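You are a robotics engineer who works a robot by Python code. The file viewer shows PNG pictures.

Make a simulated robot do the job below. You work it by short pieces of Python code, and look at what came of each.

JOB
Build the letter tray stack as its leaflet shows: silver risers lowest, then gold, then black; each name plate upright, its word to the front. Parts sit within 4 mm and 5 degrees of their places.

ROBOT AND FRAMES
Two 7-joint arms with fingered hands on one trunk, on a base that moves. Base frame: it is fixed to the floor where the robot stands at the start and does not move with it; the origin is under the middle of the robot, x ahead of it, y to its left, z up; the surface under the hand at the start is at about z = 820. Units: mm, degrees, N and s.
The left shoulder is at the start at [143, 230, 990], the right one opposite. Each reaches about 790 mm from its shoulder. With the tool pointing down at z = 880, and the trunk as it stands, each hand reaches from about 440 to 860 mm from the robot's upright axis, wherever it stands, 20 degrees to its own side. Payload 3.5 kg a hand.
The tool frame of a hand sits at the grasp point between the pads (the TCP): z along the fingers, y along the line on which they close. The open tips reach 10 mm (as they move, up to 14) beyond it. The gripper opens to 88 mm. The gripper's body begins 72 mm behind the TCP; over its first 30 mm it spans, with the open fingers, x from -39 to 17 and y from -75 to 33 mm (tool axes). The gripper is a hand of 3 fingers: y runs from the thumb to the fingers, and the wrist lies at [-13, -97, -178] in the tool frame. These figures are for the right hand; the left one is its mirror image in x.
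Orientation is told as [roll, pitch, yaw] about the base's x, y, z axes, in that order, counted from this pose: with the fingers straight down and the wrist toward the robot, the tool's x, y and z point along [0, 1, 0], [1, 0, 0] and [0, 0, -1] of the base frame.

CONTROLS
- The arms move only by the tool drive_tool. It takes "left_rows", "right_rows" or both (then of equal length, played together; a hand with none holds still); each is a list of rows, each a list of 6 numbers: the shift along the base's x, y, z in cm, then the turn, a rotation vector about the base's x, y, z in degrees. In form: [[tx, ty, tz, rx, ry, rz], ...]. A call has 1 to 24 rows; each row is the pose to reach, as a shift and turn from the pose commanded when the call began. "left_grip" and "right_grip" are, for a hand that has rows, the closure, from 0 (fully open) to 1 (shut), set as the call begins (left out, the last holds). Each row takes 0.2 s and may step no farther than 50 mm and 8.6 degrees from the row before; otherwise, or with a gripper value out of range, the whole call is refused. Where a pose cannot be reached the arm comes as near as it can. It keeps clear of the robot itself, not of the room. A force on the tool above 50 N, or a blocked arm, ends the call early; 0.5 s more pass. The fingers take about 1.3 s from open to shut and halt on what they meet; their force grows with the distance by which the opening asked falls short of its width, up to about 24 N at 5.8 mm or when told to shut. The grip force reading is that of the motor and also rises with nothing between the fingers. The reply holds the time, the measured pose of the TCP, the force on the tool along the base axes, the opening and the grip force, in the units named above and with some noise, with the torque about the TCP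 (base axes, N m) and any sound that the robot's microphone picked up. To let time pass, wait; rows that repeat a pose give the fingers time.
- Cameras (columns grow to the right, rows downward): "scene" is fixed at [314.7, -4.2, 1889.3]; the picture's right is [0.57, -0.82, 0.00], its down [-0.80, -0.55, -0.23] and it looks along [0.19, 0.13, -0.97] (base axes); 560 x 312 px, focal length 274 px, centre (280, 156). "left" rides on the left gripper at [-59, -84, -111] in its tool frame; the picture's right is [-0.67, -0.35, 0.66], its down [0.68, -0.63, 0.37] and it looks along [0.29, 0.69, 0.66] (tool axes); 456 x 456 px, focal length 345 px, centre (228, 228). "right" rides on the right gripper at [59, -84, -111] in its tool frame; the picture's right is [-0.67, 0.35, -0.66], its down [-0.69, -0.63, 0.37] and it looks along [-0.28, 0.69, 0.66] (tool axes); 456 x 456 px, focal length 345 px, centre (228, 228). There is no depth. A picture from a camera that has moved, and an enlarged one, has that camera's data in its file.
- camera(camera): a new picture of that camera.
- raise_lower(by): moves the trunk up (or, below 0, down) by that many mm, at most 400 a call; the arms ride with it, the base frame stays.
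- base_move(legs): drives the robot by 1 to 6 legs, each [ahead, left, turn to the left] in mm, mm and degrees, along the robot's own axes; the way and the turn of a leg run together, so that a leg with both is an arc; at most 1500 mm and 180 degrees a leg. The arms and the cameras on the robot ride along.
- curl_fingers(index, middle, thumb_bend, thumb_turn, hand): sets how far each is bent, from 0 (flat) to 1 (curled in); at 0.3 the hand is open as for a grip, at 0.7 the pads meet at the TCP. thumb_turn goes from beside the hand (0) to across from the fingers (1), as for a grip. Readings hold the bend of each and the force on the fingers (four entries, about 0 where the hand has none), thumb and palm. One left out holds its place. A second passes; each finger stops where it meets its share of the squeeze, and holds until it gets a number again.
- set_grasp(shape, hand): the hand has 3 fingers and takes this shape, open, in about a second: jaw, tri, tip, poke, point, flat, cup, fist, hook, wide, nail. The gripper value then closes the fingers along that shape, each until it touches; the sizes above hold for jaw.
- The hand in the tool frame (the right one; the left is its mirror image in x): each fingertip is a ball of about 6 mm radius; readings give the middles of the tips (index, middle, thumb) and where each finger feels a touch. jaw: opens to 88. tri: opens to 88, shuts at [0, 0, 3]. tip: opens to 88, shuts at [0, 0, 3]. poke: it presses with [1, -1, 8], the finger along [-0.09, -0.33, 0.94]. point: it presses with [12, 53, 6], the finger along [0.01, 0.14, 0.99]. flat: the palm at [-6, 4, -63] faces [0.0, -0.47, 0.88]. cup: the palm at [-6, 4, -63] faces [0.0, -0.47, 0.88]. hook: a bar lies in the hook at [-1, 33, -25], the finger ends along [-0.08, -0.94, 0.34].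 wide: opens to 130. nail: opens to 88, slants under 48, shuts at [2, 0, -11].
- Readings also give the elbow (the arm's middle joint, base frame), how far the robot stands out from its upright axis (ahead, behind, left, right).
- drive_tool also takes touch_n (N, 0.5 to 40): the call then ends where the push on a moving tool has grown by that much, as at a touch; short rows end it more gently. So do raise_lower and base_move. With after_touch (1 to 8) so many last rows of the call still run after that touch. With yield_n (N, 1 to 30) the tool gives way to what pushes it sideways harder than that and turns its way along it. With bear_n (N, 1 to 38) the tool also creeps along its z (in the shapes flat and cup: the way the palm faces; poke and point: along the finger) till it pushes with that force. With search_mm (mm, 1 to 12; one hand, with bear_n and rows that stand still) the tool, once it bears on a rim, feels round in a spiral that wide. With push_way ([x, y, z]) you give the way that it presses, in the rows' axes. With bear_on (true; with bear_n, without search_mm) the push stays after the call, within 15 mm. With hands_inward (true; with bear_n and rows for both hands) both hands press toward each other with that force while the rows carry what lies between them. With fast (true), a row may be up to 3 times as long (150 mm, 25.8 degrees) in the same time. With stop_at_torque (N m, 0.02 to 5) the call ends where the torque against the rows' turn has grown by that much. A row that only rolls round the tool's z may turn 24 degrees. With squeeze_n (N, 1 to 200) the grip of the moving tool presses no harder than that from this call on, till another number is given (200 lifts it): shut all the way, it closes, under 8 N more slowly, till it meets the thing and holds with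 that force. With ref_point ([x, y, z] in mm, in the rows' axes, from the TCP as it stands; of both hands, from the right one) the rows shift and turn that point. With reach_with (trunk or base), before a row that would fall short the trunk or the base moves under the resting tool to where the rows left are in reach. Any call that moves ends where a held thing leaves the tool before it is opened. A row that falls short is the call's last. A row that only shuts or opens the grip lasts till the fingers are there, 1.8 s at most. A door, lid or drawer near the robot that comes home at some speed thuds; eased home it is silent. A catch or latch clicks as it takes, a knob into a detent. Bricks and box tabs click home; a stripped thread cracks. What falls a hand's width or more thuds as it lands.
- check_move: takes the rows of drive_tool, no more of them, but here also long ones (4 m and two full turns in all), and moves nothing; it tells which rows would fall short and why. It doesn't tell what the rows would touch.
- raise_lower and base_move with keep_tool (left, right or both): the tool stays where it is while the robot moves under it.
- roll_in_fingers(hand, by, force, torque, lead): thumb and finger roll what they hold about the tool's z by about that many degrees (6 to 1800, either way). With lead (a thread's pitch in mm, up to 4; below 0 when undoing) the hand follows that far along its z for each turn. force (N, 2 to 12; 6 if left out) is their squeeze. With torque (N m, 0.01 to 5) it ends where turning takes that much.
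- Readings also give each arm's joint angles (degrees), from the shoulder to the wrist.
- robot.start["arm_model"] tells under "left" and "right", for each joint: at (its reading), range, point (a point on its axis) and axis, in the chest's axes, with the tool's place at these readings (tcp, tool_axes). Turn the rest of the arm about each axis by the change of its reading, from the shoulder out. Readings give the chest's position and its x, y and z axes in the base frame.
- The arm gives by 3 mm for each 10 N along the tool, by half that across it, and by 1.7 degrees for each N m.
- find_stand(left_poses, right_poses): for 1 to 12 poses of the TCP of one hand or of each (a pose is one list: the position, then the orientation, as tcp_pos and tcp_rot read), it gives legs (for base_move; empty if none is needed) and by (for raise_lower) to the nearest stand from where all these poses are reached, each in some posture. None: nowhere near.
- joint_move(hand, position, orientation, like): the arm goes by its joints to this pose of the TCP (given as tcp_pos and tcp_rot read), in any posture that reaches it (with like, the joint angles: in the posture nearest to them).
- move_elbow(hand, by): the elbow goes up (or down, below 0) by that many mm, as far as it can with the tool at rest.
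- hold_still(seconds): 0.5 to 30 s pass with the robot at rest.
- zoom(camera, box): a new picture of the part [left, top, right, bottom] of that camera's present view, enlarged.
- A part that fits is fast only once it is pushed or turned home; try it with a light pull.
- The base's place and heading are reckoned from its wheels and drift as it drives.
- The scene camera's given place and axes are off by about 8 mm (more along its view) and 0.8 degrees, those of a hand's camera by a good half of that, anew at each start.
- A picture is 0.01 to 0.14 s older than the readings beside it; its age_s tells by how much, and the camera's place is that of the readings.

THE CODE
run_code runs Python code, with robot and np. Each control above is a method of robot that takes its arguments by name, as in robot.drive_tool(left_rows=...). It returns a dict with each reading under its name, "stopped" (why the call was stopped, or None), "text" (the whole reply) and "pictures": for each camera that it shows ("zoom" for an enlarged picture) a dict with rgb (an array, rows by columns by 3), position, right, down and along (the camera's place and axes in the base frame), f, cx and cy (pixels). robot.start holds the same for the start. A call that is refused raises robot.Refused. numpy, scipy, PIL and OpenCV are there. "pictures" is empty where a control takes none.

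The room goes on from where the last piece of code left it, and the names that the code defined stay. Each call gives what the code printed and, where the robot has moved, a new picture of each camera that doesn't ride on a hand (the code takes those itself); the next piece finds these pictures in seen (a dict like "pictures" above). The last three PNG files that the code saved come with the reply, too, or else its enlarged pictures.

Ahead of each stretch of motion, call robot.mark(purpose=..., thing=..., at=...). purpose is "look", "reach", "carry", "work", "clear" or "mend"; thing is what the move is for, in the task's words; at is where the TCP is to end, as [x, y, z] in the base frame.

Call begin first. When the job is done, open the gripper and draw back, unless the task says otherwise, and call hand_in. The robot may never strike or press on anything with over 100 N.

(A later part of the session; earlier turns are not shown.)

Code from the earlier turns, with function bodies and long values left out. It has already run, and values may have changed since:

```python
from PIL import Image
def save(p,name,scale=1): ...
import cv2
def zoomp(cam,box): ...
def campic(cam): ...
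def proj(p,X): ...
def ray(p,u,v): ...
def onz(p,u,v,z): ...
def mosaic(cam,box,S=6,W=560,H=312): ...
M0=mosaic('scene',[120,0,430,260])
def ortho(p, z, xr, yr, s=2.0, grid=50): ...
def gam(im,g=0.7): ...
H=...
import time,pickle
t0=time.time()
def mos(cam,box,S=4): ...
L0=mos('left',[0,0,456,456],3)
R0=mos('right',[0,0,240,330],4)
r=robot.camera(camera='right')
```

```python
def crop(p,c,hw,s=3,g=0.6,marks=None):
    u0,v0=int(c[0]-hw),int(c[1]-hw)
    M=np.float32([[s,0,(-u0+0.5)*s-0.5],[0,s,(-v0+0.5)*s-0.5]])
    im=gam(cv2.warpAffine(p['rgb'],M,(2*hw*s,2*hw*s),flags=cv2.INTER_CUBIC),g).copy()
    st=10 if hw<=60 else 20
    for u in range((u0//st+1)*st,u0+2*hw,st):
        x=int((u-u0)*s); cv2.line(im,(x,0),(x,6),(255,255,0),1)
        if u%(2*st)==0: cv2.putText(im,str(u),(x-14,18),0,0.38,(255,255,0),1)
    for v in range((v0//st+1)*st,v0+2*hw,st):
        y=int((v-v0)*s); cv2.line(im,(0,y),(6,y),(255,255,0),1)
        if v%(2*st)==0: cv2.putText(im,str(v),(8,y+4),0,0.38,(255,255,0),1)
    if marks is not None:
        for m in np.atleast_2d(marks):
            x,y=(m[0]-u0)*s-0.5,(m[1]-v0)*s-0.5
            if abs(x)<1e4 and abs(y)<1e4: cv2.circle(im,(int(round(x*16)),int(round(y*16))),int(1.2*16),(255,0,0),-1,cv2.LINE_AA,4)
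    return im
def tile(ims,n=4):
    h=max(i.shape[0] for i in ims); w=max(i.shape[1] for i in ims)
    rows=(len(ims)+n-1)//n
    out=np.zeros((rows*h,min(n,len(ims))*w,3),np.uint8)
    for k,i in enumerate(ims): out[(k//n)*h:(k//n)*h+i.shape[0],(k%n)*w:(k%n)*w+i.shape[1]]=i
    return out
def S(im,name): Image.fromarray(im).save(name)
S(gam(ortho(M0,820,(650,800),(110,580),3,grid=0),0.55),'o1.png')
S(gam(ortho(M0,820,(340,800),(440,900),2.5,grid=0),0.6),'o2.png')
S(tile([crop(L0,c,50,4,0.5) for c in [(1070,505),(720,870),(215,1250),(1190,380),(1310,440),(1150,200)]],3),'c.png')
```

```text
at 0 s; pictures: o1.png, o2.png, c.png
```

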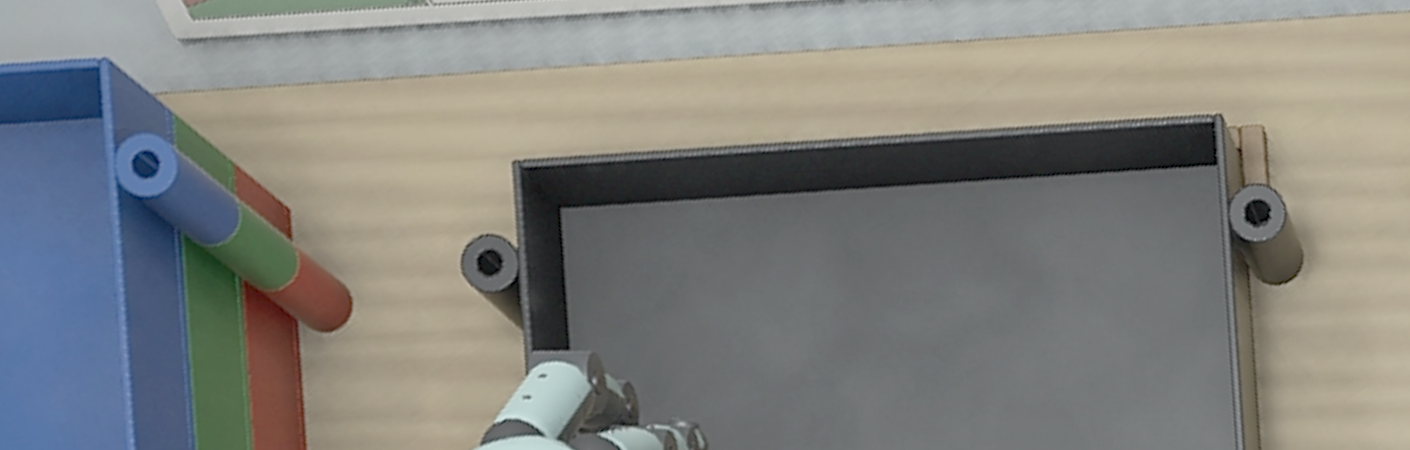

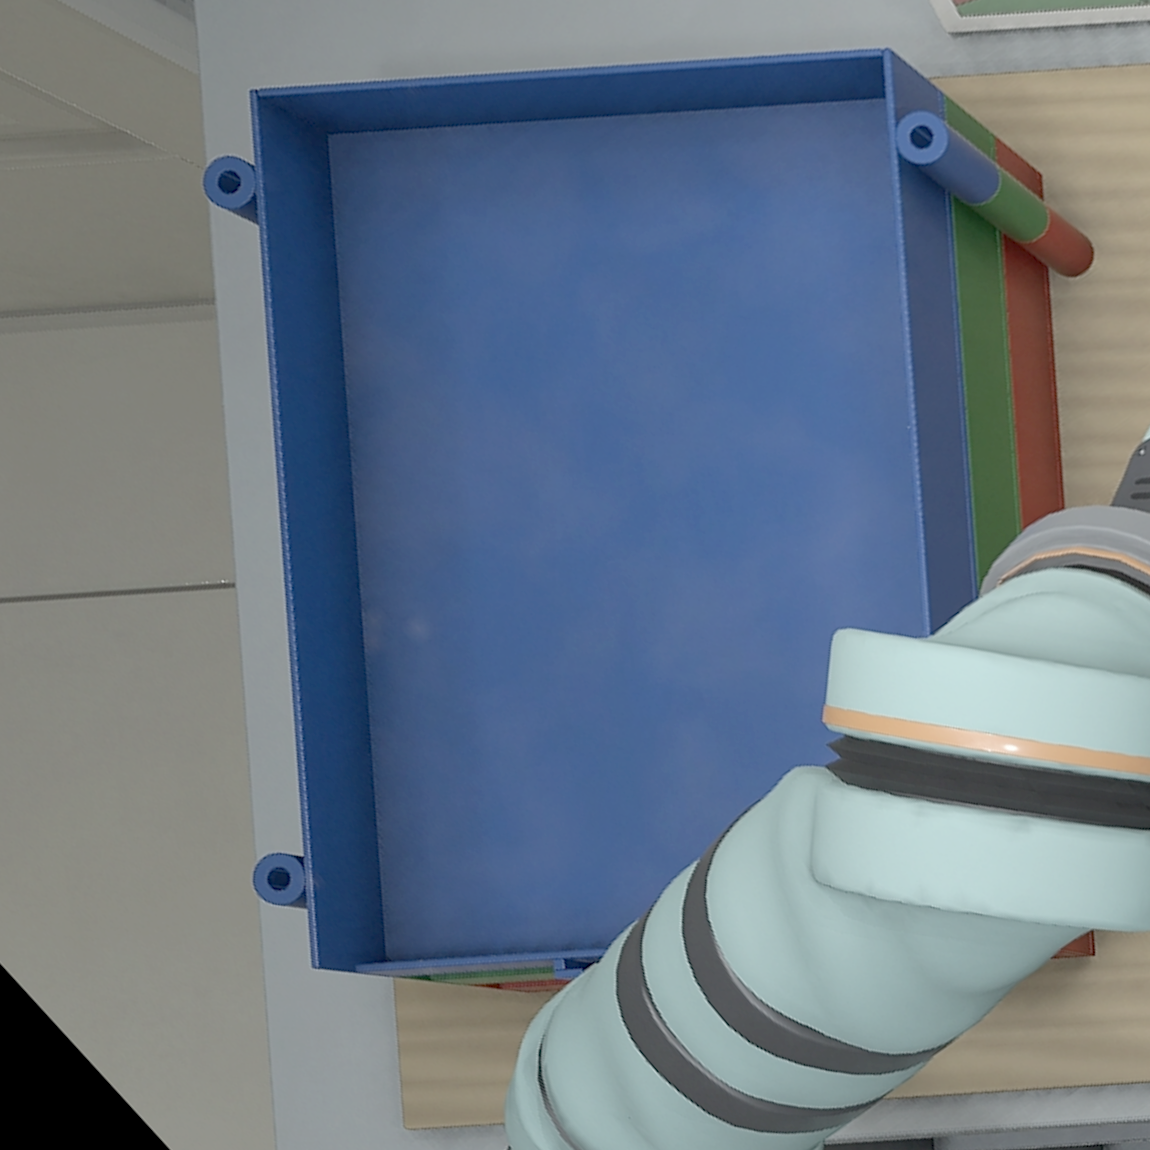

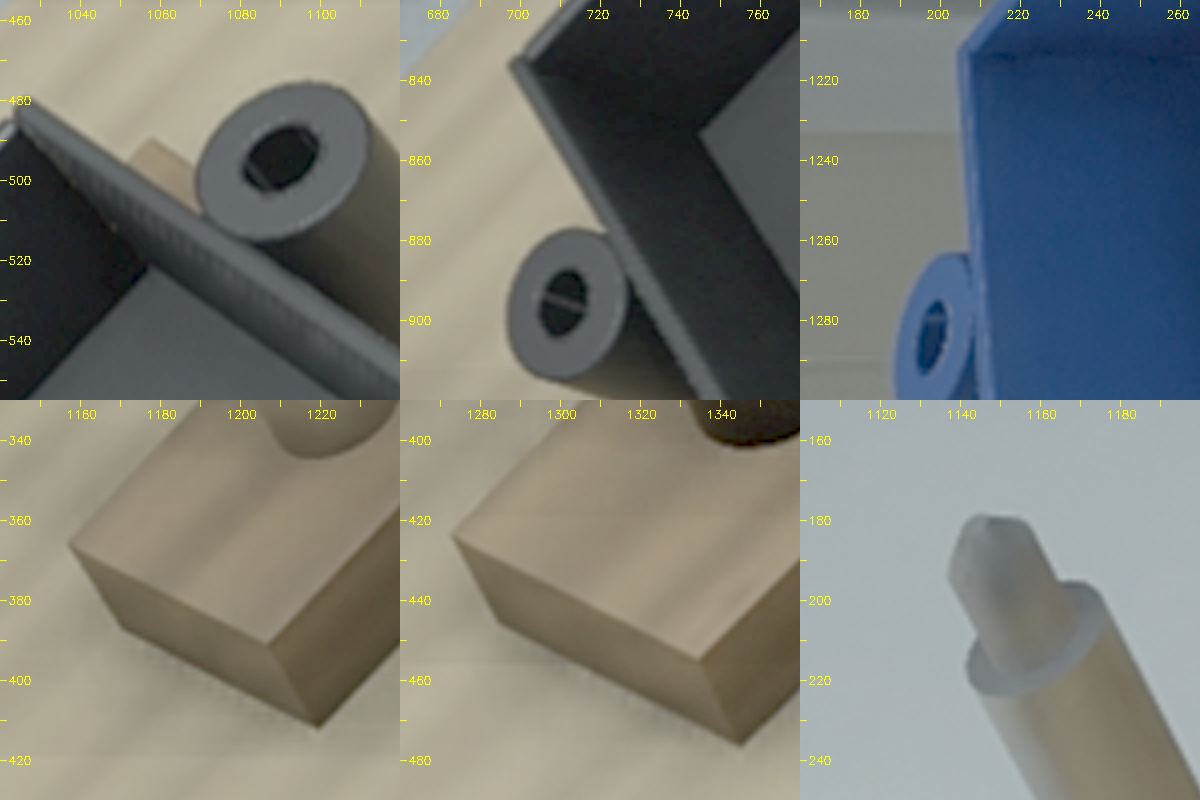

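```python
from scipy.spatial.transform import Rotation as Rot
from scipy.optimize import least_squares
R0T=np.array([[0,1,0],[1,0,0],[0,0,-1.]]).T
def Rt(rpy): return Rot.from_euler('xyz',rpy,degrees=True).as_matrix()@R0T
def rpy_of(R): return Rot.from_matrix(R@R0T.T).as_euler('xyz',degrees=True)
def Rz(a):
    a=np.radians(a); c,s=np.cos(a),np.sin(a); return np.array([[c,-s,0],[s,c,0],[0,0,1.]])
def rv(v): return Rot.from_rotvec(np.radians(v)).as_matrix()
P={};PR={}
def par(n,v,s): 
    P[n]=np.atleast_1d(np.array(v,float)); PR[n]=(P[n].copy(),np.broadcast_to(np.array(s,float),P[n].shape).copy())
par('cam_scene',[0]*6,[6,6,10,.6,.6,.6]); par('cam_left',[0]*6,[3,3,3,.35,.35,.35]); par('cam_right',[0]*6,[3,3,3,.35,.35,.35])
par('zb',820,15); par('rack',[680,-28,3],[50,50,10]); par('rackp',[62,62],10); par('rackd',[15,114,15],10)
par('rl',[70,55,40],20); par('pin',14,5)
par('black',[575,268,3,0,0,0],[50,50,10,1e-2,1e-3,1e-3]); par('blue',[560,585,3,90,0,0],[50,50,10,30,1e-3,1e-3])
par('tray',[155,113,45,125,122],20)
RC={'A':'sksk','B':'kggg','C':'kssg'}
def riser_base(n,P=P):
    i='CBA'.index(n[0])-1; j=2.5-int(n[1])
    return np.array([P['rack'][0],P['rack'][1],P['zb'][0]+P['rackd'][2]])+Rz(P['rack'][2])@np.array([i*P['rackp'][0],j*P['rackp'][1],0])
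def riser_len(n,P=P): return P['rl']['sgk'.index(RC[n[0]][int(n[1])-1])]
def trayT(t,P=P):
    q=P[t]; return np.array([q[0],q[1],P['zb'][0]+q[3]]),Rz(q[2])@rv([q[4],q[5],0])
def pt(name,P):
    k=name[0]
    if k=='tip': return riser_base(name[1],P)+[0,0,riser_len(name[1],P)+P['pin'][0]]
    if k=='sh': return riser_base(name[1],P)+[0,0,riser_len(name[1],P)]
    if k=='foot': return riser_base(name[1],P)
    if k=='rk':
        i='CBA'.index(name[1])-1; d=P['rackd']
        return np.array([P['rack'][0],P['rack'][1],P['zb'][0]+d[2]*name[4]])+Rz(P['rack'][2])@np.array([i*P['rackp'][0]+name[2]*d[0],name[3]*d[1],0])
    if k=='sock':
        o,R=trayT(name[1],P); d=P['tray']; return o+R@np.array([name[2]*d[3],name[3]*d[4],d[2]])
    if k=='cor':
        o,R=trayT(name[1],P); d=P['tray']; return o+R@np.array([name[2]*d[0],name[3]*d[1],d[2]*name[4]])
    if k=='free': return P[name[1]]
    if k=='onb': return np.array([*P[name[1]],P['zb'][0]])
    if k=='fn': return name[1](P)
PICS={}
def addpic(id,p,cam,epoch=None,noise=True):
    PICS[id]=dict(p=p,cam=cam,epoch=epoch)
    if noise and cam!='scene': par('n_'+id,[0]*6,[.3,.3,.3,.06,.06,.06])
def cor(id,P=P):
    e=PICS[id]; p=e['p']; q=corp(p,e['cam'],P,P.get('n_'+id))
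    if e['epoch']:
        t=P[e['epoch']]; R=Rz(t[2]); q['position']=R@q['position']+[t[0],t[1],0]
        for k in('right','down','along'): q[k]=R@q[k]
    return q
def corp(p,cam,P=P,n=None):
    c=P['cam_'+cam]
    if n is not None: c=c+n
    A=np.array([p['right'],p['down'],p['along']]).T
    B=A@rv(c[3:]); q=dict(p); q['position']=np.asarray(p['position'])+A@c[:3]; q['right'],q['down'],q['along']=B.T
    return q
OBS=[]
def ob(id,name,uv,s=1.5): OBS.append((id,name,np.array(uv,float),s))
EXTRA=[]
def solve(verbose=True,thr=3):
    keys=list(P); sz=[len(P[k]) for k in keys]; x0=np.concatenate([P[k] for k in keys]); idx=np.cumsum([0]+sz)
    m=np.concatenate([PR[k][0] for k in keys]); sg=np.concatenate([PR[k][1] for k in keys])
    def un(x): return {k:x[idx[i]:idx[i+1]] for i,k in enumerate(keys)}
    def f(x):
        Q=un(x); C={id:cor(id,Q) for id in PICS}
        r=[(proj(C[id],pt(n,Q))-uv)/s for id,n,uv,s in OBS]
        r+= [np.atleast_1d(e(Q)) for e in EXTRA]
        return np.concatenate(r+[(x-m)/sg])
    s=least_squares(f,x0,x_scale=np.minimum(sg,1),loss='soft_l1',f_scale=2.5)
    Q=un(s.x); sd=un(np.sqrt(np.diag(np.linalg.inv(s.jac.T@s.jac))))
    for k in keys:
        P[k]=Q[k].copy()
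        if verbose and not k.startswith('n_'): print(k,np.round(Q[k],2),'+-',np.round(sd[k],2))
    r=f(s.x)[:2*len(OBS)].reshape(-1,2); print('rms',np.sqrt((r**2).mean()))
    for o,e in zip(OBS,r):
        if np.hypot(*e)>thr: print('  off',o[0],o[1],np.round(e*o[3],1))
np.set_printoptions(suppress=True,precision=2,linewidth=160)
addpic('M0',M0,'scene'); addpic('L0',L0,'left'); addpic('R0',R0,'right')
def oo(p,c,r,x1,y1,s,z=820): return proj(p,[x1-r/s,y1-c/s,z])
o2=lambda c,r: oo(M0,c,r,820,120,4.5)
for n,c in dict(A1=(201,114),A2=(503,172),A3=(799,75),A4=(1079,134),B1=(235,503),B2=(521,453),B3=(816,433),B4=(1108,414),C1=(254,816),C2=(542,745),C3=(841,724),C4=(1129,735)).items(): ob('M0',('tip',n),o2(*c),0.8)
for n,c in dict(A1=(207,150),A3=(795,111),B2=(522,484),B3=(810,464),B4=(1099,445),C2=(542,770),C3=(835,750),C4=(1119,761),C1=(260,840),B1=(241,531),A2=(504,204),A4=(1071,167)).items(): ob('M0',('sh',n),o2(*c),1)
for n,c in dict(A2=(229,245),A3=(449,325),A4=(552,546),B2=(89,284),B3=(290,465),B4=(474,626),C3=(145,548),C4=(337,765)).items(): ob('R0',('tip',n),c)
for n,c in dict(C3=(124,584),C4=(314,792),B3=(270,497),B2=(74,321),A3=(428,359),A2=(213,281)).items(): ob('R0',('sh',n),c,2)
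for n,c in dict(A1=(1147,180.5),A2=(1297,113),B1=(1315,295)).items(): ob('L0',('tip',n),c)
ob('L0',('sh','A1'),(1158.5,209.5))
for rk,cs in dict(A=[(118,246),(127,379),(1159,179),(1167,315),(132,409),(1161,343)],B=[(136,541),(147,677),(1178,476),(1186,609),(151,700),(1179,634)],C=[(155,837),(166,973),(1197,771),(1205,904),(171,992),(1197,923)]).items():
    for c,k in zip(cs,[(1,1,1),(-1,1,1),(1,-1,1),(-1,-1,1),(-1,1,0),(-1,-1,0)]): ob('M0',('rk',rk)+k,o2(*c),1)
for rk,cs in dict(A=[(547,667),(504,713),(483,736)],B=[(452,776),(401,833),(380,853)],C=[(336,908),(274,978),(254,997)]).items():
    for c,k in zip(cs,[(1,-1,1),(-1,-1,1),(-1,-1,0)]): ob('R0',('rk',rk)+k,c,2)
for rk,cs in dict(A=[(1157,366),(1207,391),(1219.5,412),(1170,387)],B=[(1273,424),(1335,455),(1345,476.5),(1284.5,445.5)]).items():
    for c,k in zip(cs,[(1,1,1),(-1,1,1),(-1,1,0),(1,1,0)]): ob('L0',('rk',rk)+k,c,1)
ob('L0',('sock','black',1,-1),(1090.5,494.5),1); ob('L0',('sock','black',1,1),(711.5,896),1); ob('L0',('sock','blue',1,1),(199,1284.5),1)
ob('L0',('cor','black',1,1,1),(697,836),1.5); ob('L0',('cor','black',1,-1,1),(1027,479),1.5); ob('L0',('cor','blue',1,1,1),(204.5,1213),1.5)
o1=lambda c,r: oo(M0,c,r,800,580,3); o3=lambda c,r: oo(M0,c,r,500,420,4.5); o4=lambda c,r: oo(M0,c,r,800,900,2.5)
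ob('M0',('sock','black',1,1),o1(489.5,262.5),.7); ob('M0',('sock','black',1,-1),o1(1257.5,212),.7)
ob('M0',('sock','black',-1,1),o3(92,201),.7); ob('M0',('sock','black',-1,-1),o3(1242,128),.7)
ob('M0',('cor','black',1,1,1),o1(513,160),1); ob('M0',('cor','black',1,-1,1),o1(1223,114),1)
ob('M0',('cor','black',-1,1,1),o3(146,350),1); ob('M0',('cor','black',-1,-1,1),o3(1209,282),1); ob('M0',('cor','black',-1,-1,0),o3(1234,300),2)
ob('M0',('sock','blue',1,1),o4(229,181.5),.7); ob('M0',('sock','blue',1,-1),o4(922,137.5),.7); ob('M0',('sock','blue',-1,1),o4(279,878.5),.7)
ob('M0',('cor','blue',1,1,1),o4(250,90),1); ob('M0',('cor','blue',1,-1,1),o4(891,48),1); ob('M0',('cor','blue',-1,1,1),o4(312,968),1)
par('bc',[816,-202],30); ob('M0',('onb','bc'),oo(M0,1428,51,850,750,1.5),1.5); ob('R0',('onb','bc'),(705,755),2)
par('lf',[812,110,820],30); ob('M0',('free','lf'),(1235,634),1.5); ob('L0',('free','lf'),(1073,371),2); ob('R0',('free','lf'),(65,111),3)
solve()
```

```text
cam_scene [ 7.52  1.66 -9.42 -0.32 -0.38 -0.11] +- [2.91 2.76 6.74 0.11 0.13 0.23]
cam_left [2.24 1.61 3.54 0.04 0.01 0.41] +- [2.48 2.52 2.46 0.23 0.19 0.19]
cam_right [ 0.73 -1.52 -3.05  0.35  0.06 -0.06] +- [2.39 2.51 2.47 0.21 0.18 0.19]
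zb [833.01] +- [4.81]
rack [676.48 -31.77   3.86] +- [3.5  2.47 0.24]
rackp [64.1  59.18] +- [0.63 0.58]
rackd [ 14.61 113.47  16.52] +- [0.18 1.11 0.43]
rl [79.29 61.5  43.49] +- [0.91 0.8  0.64]
pin [15.34] +- [0.36]
black [572.6  262.91   3.87  -0.    -0.     0.  ] +- [3.01 3.31 0.24 0.01 0.   0.  ]
blue [556.1  578.61   3.87  78.38   0.    -0.  ] +- [3.57 5.89 0.25 1.54 0.   0.  ]
tray [155.64 113.7   37.86 123.53 122.99] +- [1.53 1.13 1.29 1.21 1.21]
bc [ 804.86 -205.32] +- [4.68 3.52]
lf [808.04 101.88 823.93] +- [4.85 2.94 5.32]
rms 0.5144805189344663
  off R0 ('free', 'lf') [-12.1   4. ]
at 0 s; pictures: none, as the robot has not moved
```

```python
AM=robot.start['arm_model']
def fk_chest(h,q):
    m=AM[h]; R=np.eye(3); t=np.zeros(3); pts=[]; axs=[]
    for i in range(7):
        a=np.array(m['axis'][i]); a=a/np.linalg.norm(a); p=np.array(m['point'][i])
        pts.append(R@p+t); axs.append(R@a)
        Ri=Rot.from_rotvec(a*np.radians(q[i]-m['at'][i])).as_matrix()
        t=R@(p-Ri@p)+t; R=R@Ri
    return R@np.array(m['tcp'])+t, R@np.array(m['tool_axes']).T, np.array(pts), np.array(axs)
def chest(st): return np.array(st['chest position']), np.array(st['chest axes']).T
def fk(h,q,ch):
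    p,R,pts,axs=fk_chest(h,q); o,C=ch
    return o+C@p, C@R, o+pts@C.T, axs@C.T
ST=robot.start
for h in('left','right'):
    p,R,pts,axs=fk(h,ST[h+'_joint angles'],chest(ST)); print(p,rpy_of(R)); print(pts)
def ik(h,p,R,ch,q0,n=60):
    q=np.array(q0,float); rg=np.array(AM[h]['range'])
    for it in range(n):
        pp,RR,pts,axs=fk(h,q,ch)
        e=np.r_[p-pp,200*Rot.from_matrix(R@RR.T).as_rotvec()]
        if np.linalg.norm(e)<0.05: break
        J=np.vstack([np.cross(axs,pp-pts).T,200*axs.T])
        dq=np.degrees(J.T@np.linalg.solve(J@J.T+100*np.eye(6),e)); dq*=min(1,15/np.abs(dq).max())
        q=np.clip(q+dq,rg[:,0]+2,rg[:,1]-2)
    return q,np.linalg.norm(e)
yaw=3.87
def poses_level(k):
    z=[870,990,1092][k]; ln=[80,62,44][k]
    return [[*pt(('sock','black',a,b),P)[:2],z+ln-12,0,0,yaw] for a in(1,-1) for b in(1,-1)]
rp=[[745,57,915,0,0,yaw],[750,-115,880,0,0,yaw],[455,20,860,0,0,yaw],[460,-105,860,0,0,yaw]]
def wall(t,s,z): 
    o,R=trayT(t); return [*(o+R@[0,s*112.5,0])[:2],z,0,0,yaw-90*s]
for k,z in enumerate([990,1092,1176]):
    rr=rp+poses_level(k)+[wall('blue',-1,940-40*k),wall('black',-1,z+15),[412,252,z+20,0,0,yaw]]
    ll=[wall('blue',1,940-40*k),wall('black',1,z+15)]
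    r=robot.find_stand(left_poses=np.round(ll,1).tolist(),right_poses=np.round(rr,1).tolist()); print(k,r['text'])
```

```text
[ 492.59  251.98 1138.75] [ 0.01 -0.26  0.  ]
[[ 117.77  173.5   965.54]
 [ 142.78  230.8   990.86]
 [ 182.52  303.4  1026.87]
 [ 287.65  456.3  1130.95]
 [ 332.22  407.99 1200.8 ]
 [ 394.93  264.57 1316.15]
 [ 428.17  264.56 1272.4 ]]
[ 490.81 -207.64 1115.08] [ 0.02 -0.05  0.01]
[[ 117.86 -172.5   965.54]
 [ 142.12 -229.6   991.91]
 [ 184.34 -299.26 1031.04]
 [ 295.66 -443.57 1140.74]
 [ 338.48 -382.77 1201.34]
 [ 393.77 -220.45 1292.89]
 [ 426.87 -220.45 1249.03]]
0 legs: [[75.0, 300.0, 0.0]]
by: 100.0
1 legs: None
by: None
2 legs: [[75.0, 300.0, 0.0]]
by: 100.0
at 0 s; pictures: scene
```

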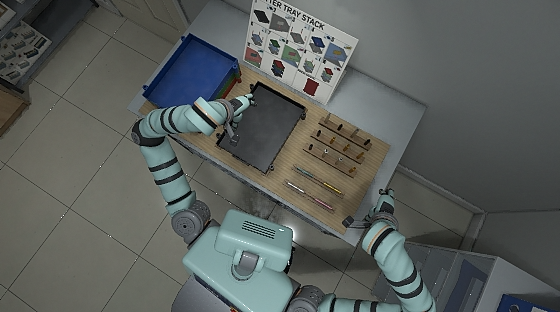

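```python
def margin(h,q):
    rg=np.array(AM[h]['range']); return np.minimum(q-rg[:,0],rg[:,1]-q)
def test(ch,h,poses):
    out=[]
    for ps in poses:
        q,e=ik(h,np.array(ps[:3]),Rt(ps[3:]),ch,ST[h+'_joint angles'])
        el=fk(h,q,ch)[2][3]
        out.append((np.round(ps).astype(int).tolist(),round(e,1),np.round(q).astype(int).tolist(),np.round(el).astype(int).tolist()))
    return out
o,C=chest(ST)
ch=(o+[30,300,100],C)
for k,z in enumerate([990,1092,1176]):
    rr=(rp if k==0 else [])+poses_level(k)+[wall('blue',-1,940-40*k),wall('black',-1,z+15),[412,252,z+20,0,0,yaw]]
    ll=[wall('blue',1,940-40*k),wall('black',1,z+15)]
    for l in test(ch,'right',rr): print('R',l)
    for l in test(ch,'left',ll): print('L',l)
def rel(h,p,rpy,st=None):
    st=st or ST
    return [*((np.array(p)-st[h+'_tcp_pos'])/10),*Rot.from_matrix(Rt(rpy)@Rt(st[h+'_tcp_rot']).T).as_rotvec(degrees=True)]
for x in (412,380,340):
  for z in (870,1000,1100):
    print(x,z,robot.check_move(right_rows=[rel('right',[x,-48,z],[0,0,4])])['text'])
```

```text
R ([745, 57, 915, 0, 0, 4], np.float64(0.0), [96, 66, -66, 84, -132, 73, -159], [410, -122, 1086])
R ([750, -115, 880, 0, 0, 4], np.float64(43.2), [103, 77, -93, 67, -92, 46, -170], [374, -157, 1118])
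R ([455, 20, 860, 0, 0, 4], np.float64(83.9), [74, 112, -70, 142, -153, 62, -116], [212, -222, 1161])
R ([460, -105, 860, 0, 0, 4], np.float64(0.0), [92, 127, -97, 136, -128, 34, -142], [132, -215, 1180])
R ([688, 394, 938, 0, 0, 4], np.float64(0.0), [115, 22, -74, 68, -149, 93, -137], [473, 113, 1105])
R ([704, 149, 938, 0, 0, 4], np.float64(0.0), [102, 61, -68, 95, -141, 84, -147], [429, -95, 1101])
R ([441, 377, 938, 0, 0, 4], np.float64(0.0), [124, 27, -79, 122, -154, 121, -104], [466, 101, 1158])
R ([458, 132, 938, 0, 0, 4], np.float64(72.1), [95, 84, -58, 142, -148, 105, -123], [344, -180, 1123])
R ([564, 466, 940, 0, 0, 94], np.float64(199.7), [116, 21, -73, 67, -90, 69, -170], [472, 117, 1106])
R ([580, 151, 1005, 0, 0, 94], np.float64(306.9), [100, 64, -54, 86, -90, 97, -170], [417, -111, 1105])
R ([412, 252, 1010, 0, 0, 4], np.float64(9.7), [127, 53, -65, 142, -140, 125, -110], [436, -28, 1203])
L ([549, 691, 940, 0, 0, -86], np.float64(8.5), [67, 97, -44, 88, 162, -97, -48], [269, 819, 1114])
L ([565, 375, 1005, 0, 0, -86], np.float64(0.0), [89, 53, -35, 101, 132, -101, 12], [434, 685, 1046])
R ([688, 394, 1040, 0, 0, 4], np.float64(0.0), [126, 22, -71, 62, -143, 100, -147], [461, 124, 1164])
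R ([704, 149, 1040, 0, 0, 4], np.float64(0.0), [113, 61, -66, 89, -135, 94, -157], [427, -84, 1151])
R ([441, 377, 1040, 0, 0, 4], np.float64(0.0), [135, 31, -69, 116, -143, 125, -115], [446, 89, 1220])
R ([458, 132, 1040, 0, 0, 4], np.float64(15.5), [114, 86, -54, 142, -128, 111, -132], [333, -171, 1179])
R ([564, 466, 900, 0, 0, 94], np.float64(197.4), [112, 20, -75, 67, -90, 65, -170], [473, 116, 1086])
R ([580, 151, 1107, 0, 0, 94], np.float64(325.8), [115, 62, -58, 74, -90, 110, -170], [423, -86, 1162])
R ([412, 252, 1112, 0, 0, 4], np.float64(0.0), [138, 57, -57, 132, -128, 130, -124], [404, -38, 1253])
L ([549, 691, 900, 0, 0, -86], np.float64(1.4), [72, 97, -56, 89, 162, -88, -57], [271, 819, 1114])
L ([565, 375, 1107, 0, 0, -86], np.float64(0.0), [103, 52, -34, 92, 144, -114, 20], [447, 662, 1107])
R ([688, 394, 1124, 0, 0, 4], np.float64(0.0), [135, 20, -70, 48, -139, 105, -159], [440, 149, 1208])
R ([704, 149, 1124, 0, 0, 4], np.float64(0.0), [124, 59, -67, 80, -132, 102, -167], [425, -63, 1193])
R ([441, 377, 1124, 0, 0, 4], np.float64(0.0), [143, 34, -65, 107, -136, 129, -126], [420, 83, 1264])
R ([458, 132, 1124, 0, 0, 4], np.float64(0.0), [128, 85, -54, 133, -121, 120, -144], [328, -159, 1214])
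R ([564, 466, 860, 0, 0, 94], np.float64(198.5), [109, 19, -78, 67, -90, 61, -170], [473, 118, 1066])
R ([580, 151, 1191, 0, 0, 94], np.float64(368.2), [130, 57, -68, 54, -90, 123, -170], [421, -46, 1220])
R ([412, 252, 1196, 0, 0, 4], np.float64(0.0), [148, 58, -57, 117, -126, 137, -139], [375, -36, 1290])
L ([549, 691, 860, 0, 0, -86], np.float64(0.0), [72, 95, -63, 89, 161, -82, -63], [277, 818, 1106])
L ([565, 375, 1191, 0, 0, -86], np.float64(0.0), [116, 50, -34, 78, 154, -125, 26], [448, 634, 1165])
412 870 every row is in reach
right fingertips at the last pose, as now bent (base frame): [[460.0, -40.0, 869.0], [462.0, -54.0, 868.0], [361.0, -52.0, 870.0]]
412 1000 right hand would fall short: row 1 (row 1: the arm would meet the robot's body; short by 39.0 mm and 1.0 degrees; the last pose is in reach with the trunk moved by 50.0 mm; with reach_with the robot looks for a place from which the rows are in reach)
right fingertips at the last pose, as now bent (base frame): [[460.0, -40.0, 999.0], [462.0, -54.0, 998.0], [361.0, -52.0, 1000.0]]
412 1100 every row is in reach
right fingertips at the last pose, as now bent (base frame): [[460.0, -40.0, 1099.0], [462.0, -54.0, 1098.0], [361.0, -52.0, 1100.0]]
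380 870 right hand would fall short: row 1 (row 1: joint 4, 5 at its end (1 is at the shoulder); short by 56.0 mm and 1.0 degrees; the last pose is in reach with the trunk moved by 50.0 mm; with reach_with the robot looks for a place from which the rows are in reach)
right fingertips at the last pose, as now bent (base frame): [[428.0, -40.0, 869.0], [430.0, -54.0, 868.0], [329.0, -52.0, 870.0]]
380 1000 right hand would fall short: row 1 (row 1: the arm would meet the robot's body; short by 87.0 mm and 2.0 degrees; the last pose is in reach with the trunk moved by 50.0 mm; with reach_with the robot looks for a place from which the rows are in reach)
right fingertips at the last pose, as now bent (base frame): [[428.0, -40.0, 999.0], [430.0, -54.0, 998.0], [329.0, -52.0, 1000.0]]
380 1100 right hand would fall short: row 1 (row 1: the arm would meet the robot's body; short by 9.0 mm and 0.0 degrees; the last pose is in reach with the trunk moved by 100.0 mm; with reach_with the robot looks for a place from which the rows are in reach)
right fingertips at the last pose, as now bent (base frame): [[428.0, -40.0, 1099.0], [430.0, -54.0, 1098.0], [329.0, -52.0, 1100.0]]
340 870 right hand would fall short: row 1 (row 1: joint 4 at its end (1 is at the shoulder); short by 112.0 mm and 1.0 degrees; the last pose is in reach with the trunk moved by 150.0 mm; with reach_with the robot looks for a place from which the rows are in reach)
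right fingertips at the last pose, as now bent (base frame): [[388.0, -40.0, 869.0], [390.0, -54.0, 868.0], [289.0, -52.0, 870.0]]
340 1000 right hand would fall short: row 1 (row 1: the arm would meet the robot's body; short by 124.0 mm and 2.0 degrees; the last pose is in reach with the trunk moved by 50.0 mm; with reach_with the robot looks for a place from which the rows are in reach)
right fingertips at the last pose, as now bent (base frame): [[388.0, -40.0, 999.0], [390.0, -54.0, 998.0], [289.0, -52.0, 1000.0]]
340 1100 right hand would fall short: row 1 (row 1: the arm would meet the robot's body; short by 66.0 mm and 1.0 degrees; the last pose is in reach with the trunk moved by 100.0 mm; with reach_with the robot looks for a place from which the rows are in reach)
right fingertips at the last pose, as now bent (base frame): [[388.0, -40.0, 1099.0], [390.0, -54.0, 1098.0], [289.0, -52.0, 1100.0]]
at 0 s; pictures: scene
```

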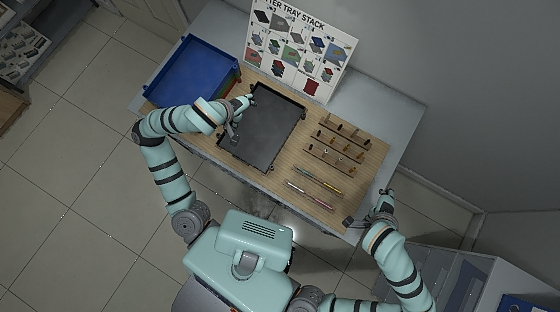

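```python
def rod(a,t):
    K=np.array([[0,-a[2],a[1]],[a[2],0,-a[0]],[-a[1],a[0],0]]); return np.eye(3)+np.sin(t)*K+(1-np.cos(t))*K@K
AX={h:np.array(AM[h]['axis'])/np.linalg.norm(AM[h]['axis'],axis=1)[:,None] for h in AM}; PT={h:np.array(AM[h]['point']) for h in AM}
def fk_chest(h,q):
    m=AM[h]; R=np.eye(3); t=np.zeros(3); pts=np.zeros((7,3)); axs=np.zeros((7,3))
    for i in range(7):
        a=AX[h][i]; p=PT[h][i]; pts[i]=R@p+t; axs[i]=R@a
        Ri=rod(a,np.radians(q[i]-m['at'][i])); t=R@(p-Ri@p)+t; R=R@Ri
    return R@np.array(m['tcp'])+t, R@np.array(m['tool_axes']).T, pts, axs
def wrap(a): return (np.asarray(a)+180)%360-180
def ik6(h,p,R,ch,q0,n=40):
    q=np.array(q0,float); fr=[0,1,3,4,5,6]
    for it in range(n):
        pp,RR,pts,axs=fk(h,q,ch)
        e=np.r_[p-pp,200*Rot.from_matrix(R@RR.T).as_rotvec()]
        if np.linalg.norm(e)<0.3: break
        J=np.vstack([np.cross(axs,pp-pts).T,200*axs.T])[:,fr]
        dq=np.degrees(np.linalg.solve(J.T@J+30*np.eye(6),J.T@e)); dq*=min(1,25/np.abs(dq).max())
        q[fr]+=dq
    return wrap(q),np.linalg.norm(e)
def families(h,p,R,ch,j3s=(-100,-85,-70,-55,-40,-25,-10)):
    out=[]
    for j3 in j3s:
        got=set()
        for seed in ([100,60,j3,95,-130,90,-150],[100,60,j3,95,130,-90,60],[100,60,j3,95,-30,-90,-30],[100,60,j3,95,30,90,-60],[100,60,j3,95,-150,90,100],[100,60,j3,95,150,-90,-100]):
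            q,e=ik6(h,np.array(p,float),R,ch,seed)
            if e<0.5 and q[3]>0 and -40<q[1]<160 and (q[5]>0) not in got:
                got.add(q[5]>0); out.append(q)
            if len(got)==2: break
    return sorted(out,key=lambda q:(q[5]>0,q[2]))
def showf(h,ps,ch,R=None):
    print(h,np.round(ps))
    for q in families(h,ps[:3],Rt(ps[3:]) if R is None else R,ch): print('   ',np.round(q).astype(int),'m',int(margin(h,q).min()),'elbow',np.round(fk(h,q,ch)[2][3]))
ch=(o+[20,300,100],C)
showf('right',wall('blue',-1,940),ch); showf('right',wall('black',-1,1005),ch); showf('right',[745,57,915,0,0,4],ch); showf('right',[412,252,870,0,0,4],ch); showf('right',[455,20,860,0,0,4],ch)
```

```text
right [564. 466. 940.   0.   0.  94.]
    [ 131   23 -100   69  155  -51  -26] m 9 elbow [ 448.  124. 1177.]
    [122  24 -85  69 138 -60 -15] m 26 elbow [ 459.  112. 1138.]
    [113  22 -70  69 125 -71  -6] m 38 elbow [ 464.  110. 1095.]
    [105  17 -55  68 115 -84   0] m 40 elbow [ 461.  119. 1052.]
    [ 98  10 -40  68 106 -98   4] m 33 elbow [ 451.  138. 1013.]
    [  93    1  -25   68   97 -112    7] m 24 elbow [432. 168. 981.]
    [  90   -9  -10   67   88 -125    7] m 14 elbow [408. 203. 963.]
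    [ 131   23 -100   69  -52   51  127] m 39 elbow [ 448.  124. 1177.]
    [122  24 -85  69 -74  60 133] m 39 elbow [ 459.  112. 1138.]
    [113  22 -70  69 -94  71 134] m 37 elbow [ 464.  110. 1095.]
    [ 105   17  -55   68 -113   84  131] m 40 elbow [ 461.  119. 1052.]
    [  98   10  -40   68 -133   98  124] m 30 elbow [ 451.  138. 1013.]
    [  93    1  -25   68 -155  112  114] m 8 elbow [432. 168. 981.]
    [  90   -9  -10   67 -179  125  100] m -15 elbow [408. 203. 963.]
right [ 580.  151. 1005.    0.    0.   94.]
    [ 129   73 -100   93  165  -74  -40] m 0 elbow [ 371. -119. 1202.]
    [119  74 -85  93 159 -79 -33] m 5 elbow [ 377. -127. 1173.]
    [109  72 -70  93 154 -86 -25] m 10 elbow [ 384. -131. 1142.]
    [ 99  69 -55  92 150 -94 -18] m 14 elbow [ 392. -130. 1109.]
    [  90   63  -40   92  146 -104   -9] m 18 elbow [ 401. -121. 1071.]
    [  84   54  -25   92  144 -119    2] m 20 elbow [ 412.  -99. 1029.]
    [  80   42  -10   91  146 -141   18] m 17 elbow [424. -59. 986.]
    [ 129   73 -100   93  -56   74   99] m 40 elbow [ 371. -119. 1202.]
    [119  73 -85  93 -66  79 102] m 50 elbow [ 377. -127. 1173.]
    [109  72 -70  93 -76  86 105] m 51 elbow [ 384. -131. 1143.]
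    [ 99  69 -55  93 -86  94 106] m 51 elbow [ 392. -130. 1109.]
    [ 90  63 -40  92 -99 104 106] m 51 elbow [ 401. -121. 1071.]
    [  84   54  -25   92 -117  119  102] m 45 elbow [ 412.  -99. 1029.]
    [  80   42  -10   91 -143  141   89] m 21 elbow [424. -59. 986.]
right [745  57 915   0   0   4]
    [ 117   66 -100   80   97  -54   59] m 47 elbow [ 405. -102. 1154.]
    [108  66 -85  80  93 -62  59] m 62 elbow [ 405. -111. 1124.]
    [ 99  65 -70  80  89 -70  59] m 63 elbow [ 406. -115. 1093.]
    [ 90  61 -55  80  86 -79  59] m 64 elbow [ 407. -113. 1059.]
    [ 83  56 -40  80  81 -88  58] m 64 elbow [ 408. -103. 1023.]
    [ 77  48 -25  79  75 -98  56] m 64 elbow [411. -82. 985.]
    [  74   38  -10   79   68 -108   51] m 56 elbow [415. -47. 950.]
    [ 117   66 -100   80 -112   54 -150] m 22 elbow [ 405. -101. 1154.]
    [ 108   66  -85   80 -121   62 -154] m 17 elbow [ 405. -111. 1124.]
    [  99   65  -70   80 -129   70 -159] m 12 elbow [ 406. -115. 1093.]
    [  90   61  -55   80 -139   79 -166] m 6 elbow [ 407. -113. 1059.]
    [  83   56  -40   80 -150   88 -174] m -1 elbow [ 409. -103. 1023.]
    [  77   48  -25   79 -164   98  176] m -3 elbow [411. -82. 985.]
    [ 74  38 -10  79 179 108 162] m -14 elbow [415. -47. 950.]
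right [412 252 870   0   0   4]
    [ 126   44 -100  146   88 -105  164] m -2 elbow [ 448.   11. 1175.]
    [ 109   45  -85  146   95 -125  165] m -2 elbow [ 455.  -14. 1098.]
    [  92   41  -70  146  107 -149  170] m -1 elbow [ 446.  -21. 1014.]
    [ 126   44 -100  146 -159  105  -82] m -2 elbow [ 448.   11. 1175.]
    [ 109   45  -85  146 -172  125 -103] m -7 elbow [ 455.  -14. 1098.]
    [  92   41  -70  146  164  149 -132] m -1 elbow [ 446.  -21. 1014.]
right [455  20 860   0   0   4]
    [ 103  108 -100  150   59  -63   98] m -5 elbow [ 218. -221. 1155.]
    [ 90 108 -85 150  60 -63  97] m -5 elbow [ 218. -222. 1153.]
    [ 76 108 -70 149  62 -63  97] m -5 elbow [ 217. -222. 1150.]
    [ 62 108 -55 149  63 -64  97] m -4 elbow [ 216. -223. 1147.]
    [ 48 107 -40 148  65 -64  96] m -4 elbow [ 214. -224. 1143.]
    [ 34 106 -25 148  66 -66  95] m -3 elbow [ 212. -226. 1135.]
    [ 22 101 -10 147  69 -71  92] m -2 elbow [ 206. -232. 1109.]
    [ 103  108 -100  150 -155   63 -116] m -5 elbow [ 218. -221. 1155.]
    [  90  108  -85  150 -154   63 -117] m -5 elbow [ 217. -222. 1153.]
    [  76  108  -70  149 -152   63 -117] m -5 elbow [ 217. -222. 1150.]
    [  62  108  -55  149 -151   64 -118] m -5 elbow [ 216. -223. 1147.]
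    [  48  107  -40  148 -150   64 -119] m -4 elbow [ 214. -224. 1143.]
    [  34  106  -25  148 -150   66 -121] m -3 elbow [ 212. -226. 1135.]
    [  22  101  -10  147 -150   71 -127] m -2 elbow [ 207. -232. 1108.]
at 0 s; pictures: none, as the robot has not moved
```

```python
def brief(r):
    print('t',r.get('clock'),'stopped:',r.get('stopped'))
    for h in('left','right'):
        if h+'_tcp_pos' in r: print(h[0].upper(),np.array(r[h+'_tcp_pos']),np.array(r[h+'_tcp_rot']),'F',np.array(r[h+'_contact_force']),'T',np.array(r[h+'_ft_torque']),'w',r[h+'_gripper_width'],'g',r[h+'_grasp_force'],'q',np.round(r[h+'_joint angles']).astype(int),'el',np.round(r[h+'_elbow']))
robot.mark(purpose='reach',thing='white name plate',at=[496,-208,1213])
ST=robot.raise_lower(by=100)
print(ST['text'])
```

```text
clock: 1.8
left_tcp_pos: [500.2, 251.7, 1232.7]
left_tcp_rot: [0.3, 0.2, 0.0]
left_contact_force: [-0.6, -0.7, 0.1]
left_ft_torque: [-0.01, -0.01, -0.01]
left_gripper_width: 87.5
left_grasp_force: 0.0
left_shape: jaw
left_bend: [0.3, 0.3, 0.3, 0.97]
left_finger forces: [0.1, 0.0, 0.1, 0.1, 0.0, 0.0]
left_fingertips: [[-4.8, 48.7, 2.2], [8.9, 49.7, 2.9], [-0.6, -50.1, 1.8]]
left_joint angles: [126.8, 81.5, -66.8, 97.8, 134.8, -117.9, 86.0]
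left_elbow: [243.4, 449.7, 1259.7]
right_tcp_pos: [496.7, -209.0, 1209.1]
right_tcp_rot: [0.2, 0.2, -0.1]
right_contact_force: [-0.5, -1.0, 0.1]
right_ft_torque: [0.01, -0.04, 0.01]
right_gripper_width: 87.7
right_grasp_force: 0.1
right_shape: jaw
right_bend: [0.3, 0.3, 0.3, 0.97]
right_finger forces: [0.1, 0.1, 0.0, 0.0, 0.1, 0.0]
right_fingertips: [[4.9, 47.9, 1.9], [-9.3, 50.1, 2.7], [-0.5, -49.5, 0.6]]
right_joint angles: [129.4, 78.6, -72.2, 103.1, -121.1, 111.9, -161.9]
right_elbow: [252.0, -436.6, 1266.8]
trunk travel left (down, up): [-175.0, 280.0]
robot x, y, heading: [1.6, 0.2, -0.1]
stands out: [564.0, 230.0, 515.0, 503.0]
chest position: [36.0, -0.3, 1093.2]
chest axes: [[0.9777, 0.0, -0.2099], [0.0, 1.0, -0.0001], [0.2099, 0.0001, 0.9777]]
at 2 s; pictures: scene
```

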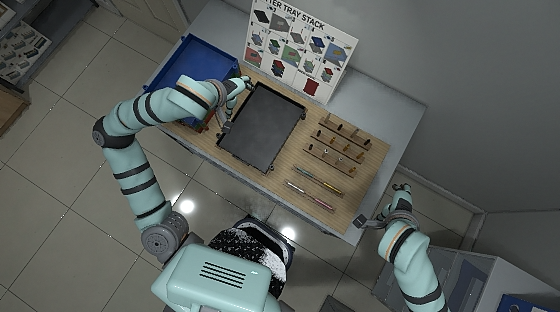

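```python
M1=mos('scene',[110,0,430,300],6)
L1=mos('left',[0,0,456,456],3); R1=mos('right',[0,0,260,380],4)
addpic('M1',M1,'scene'); addpic('L1',L1,'left'); addpic('R1',R1,'right')
S(gam(ortho(cor('M1'),300,(-100,600),(-400,1000),1,grid=100),0.6),'o1.png')
S(gam(L1['rgb']),'l.png'); S(gam(R1['rgb']),'r.png')
```

```text
at 2 s; pictures: o1.png, l.png, r.png
```

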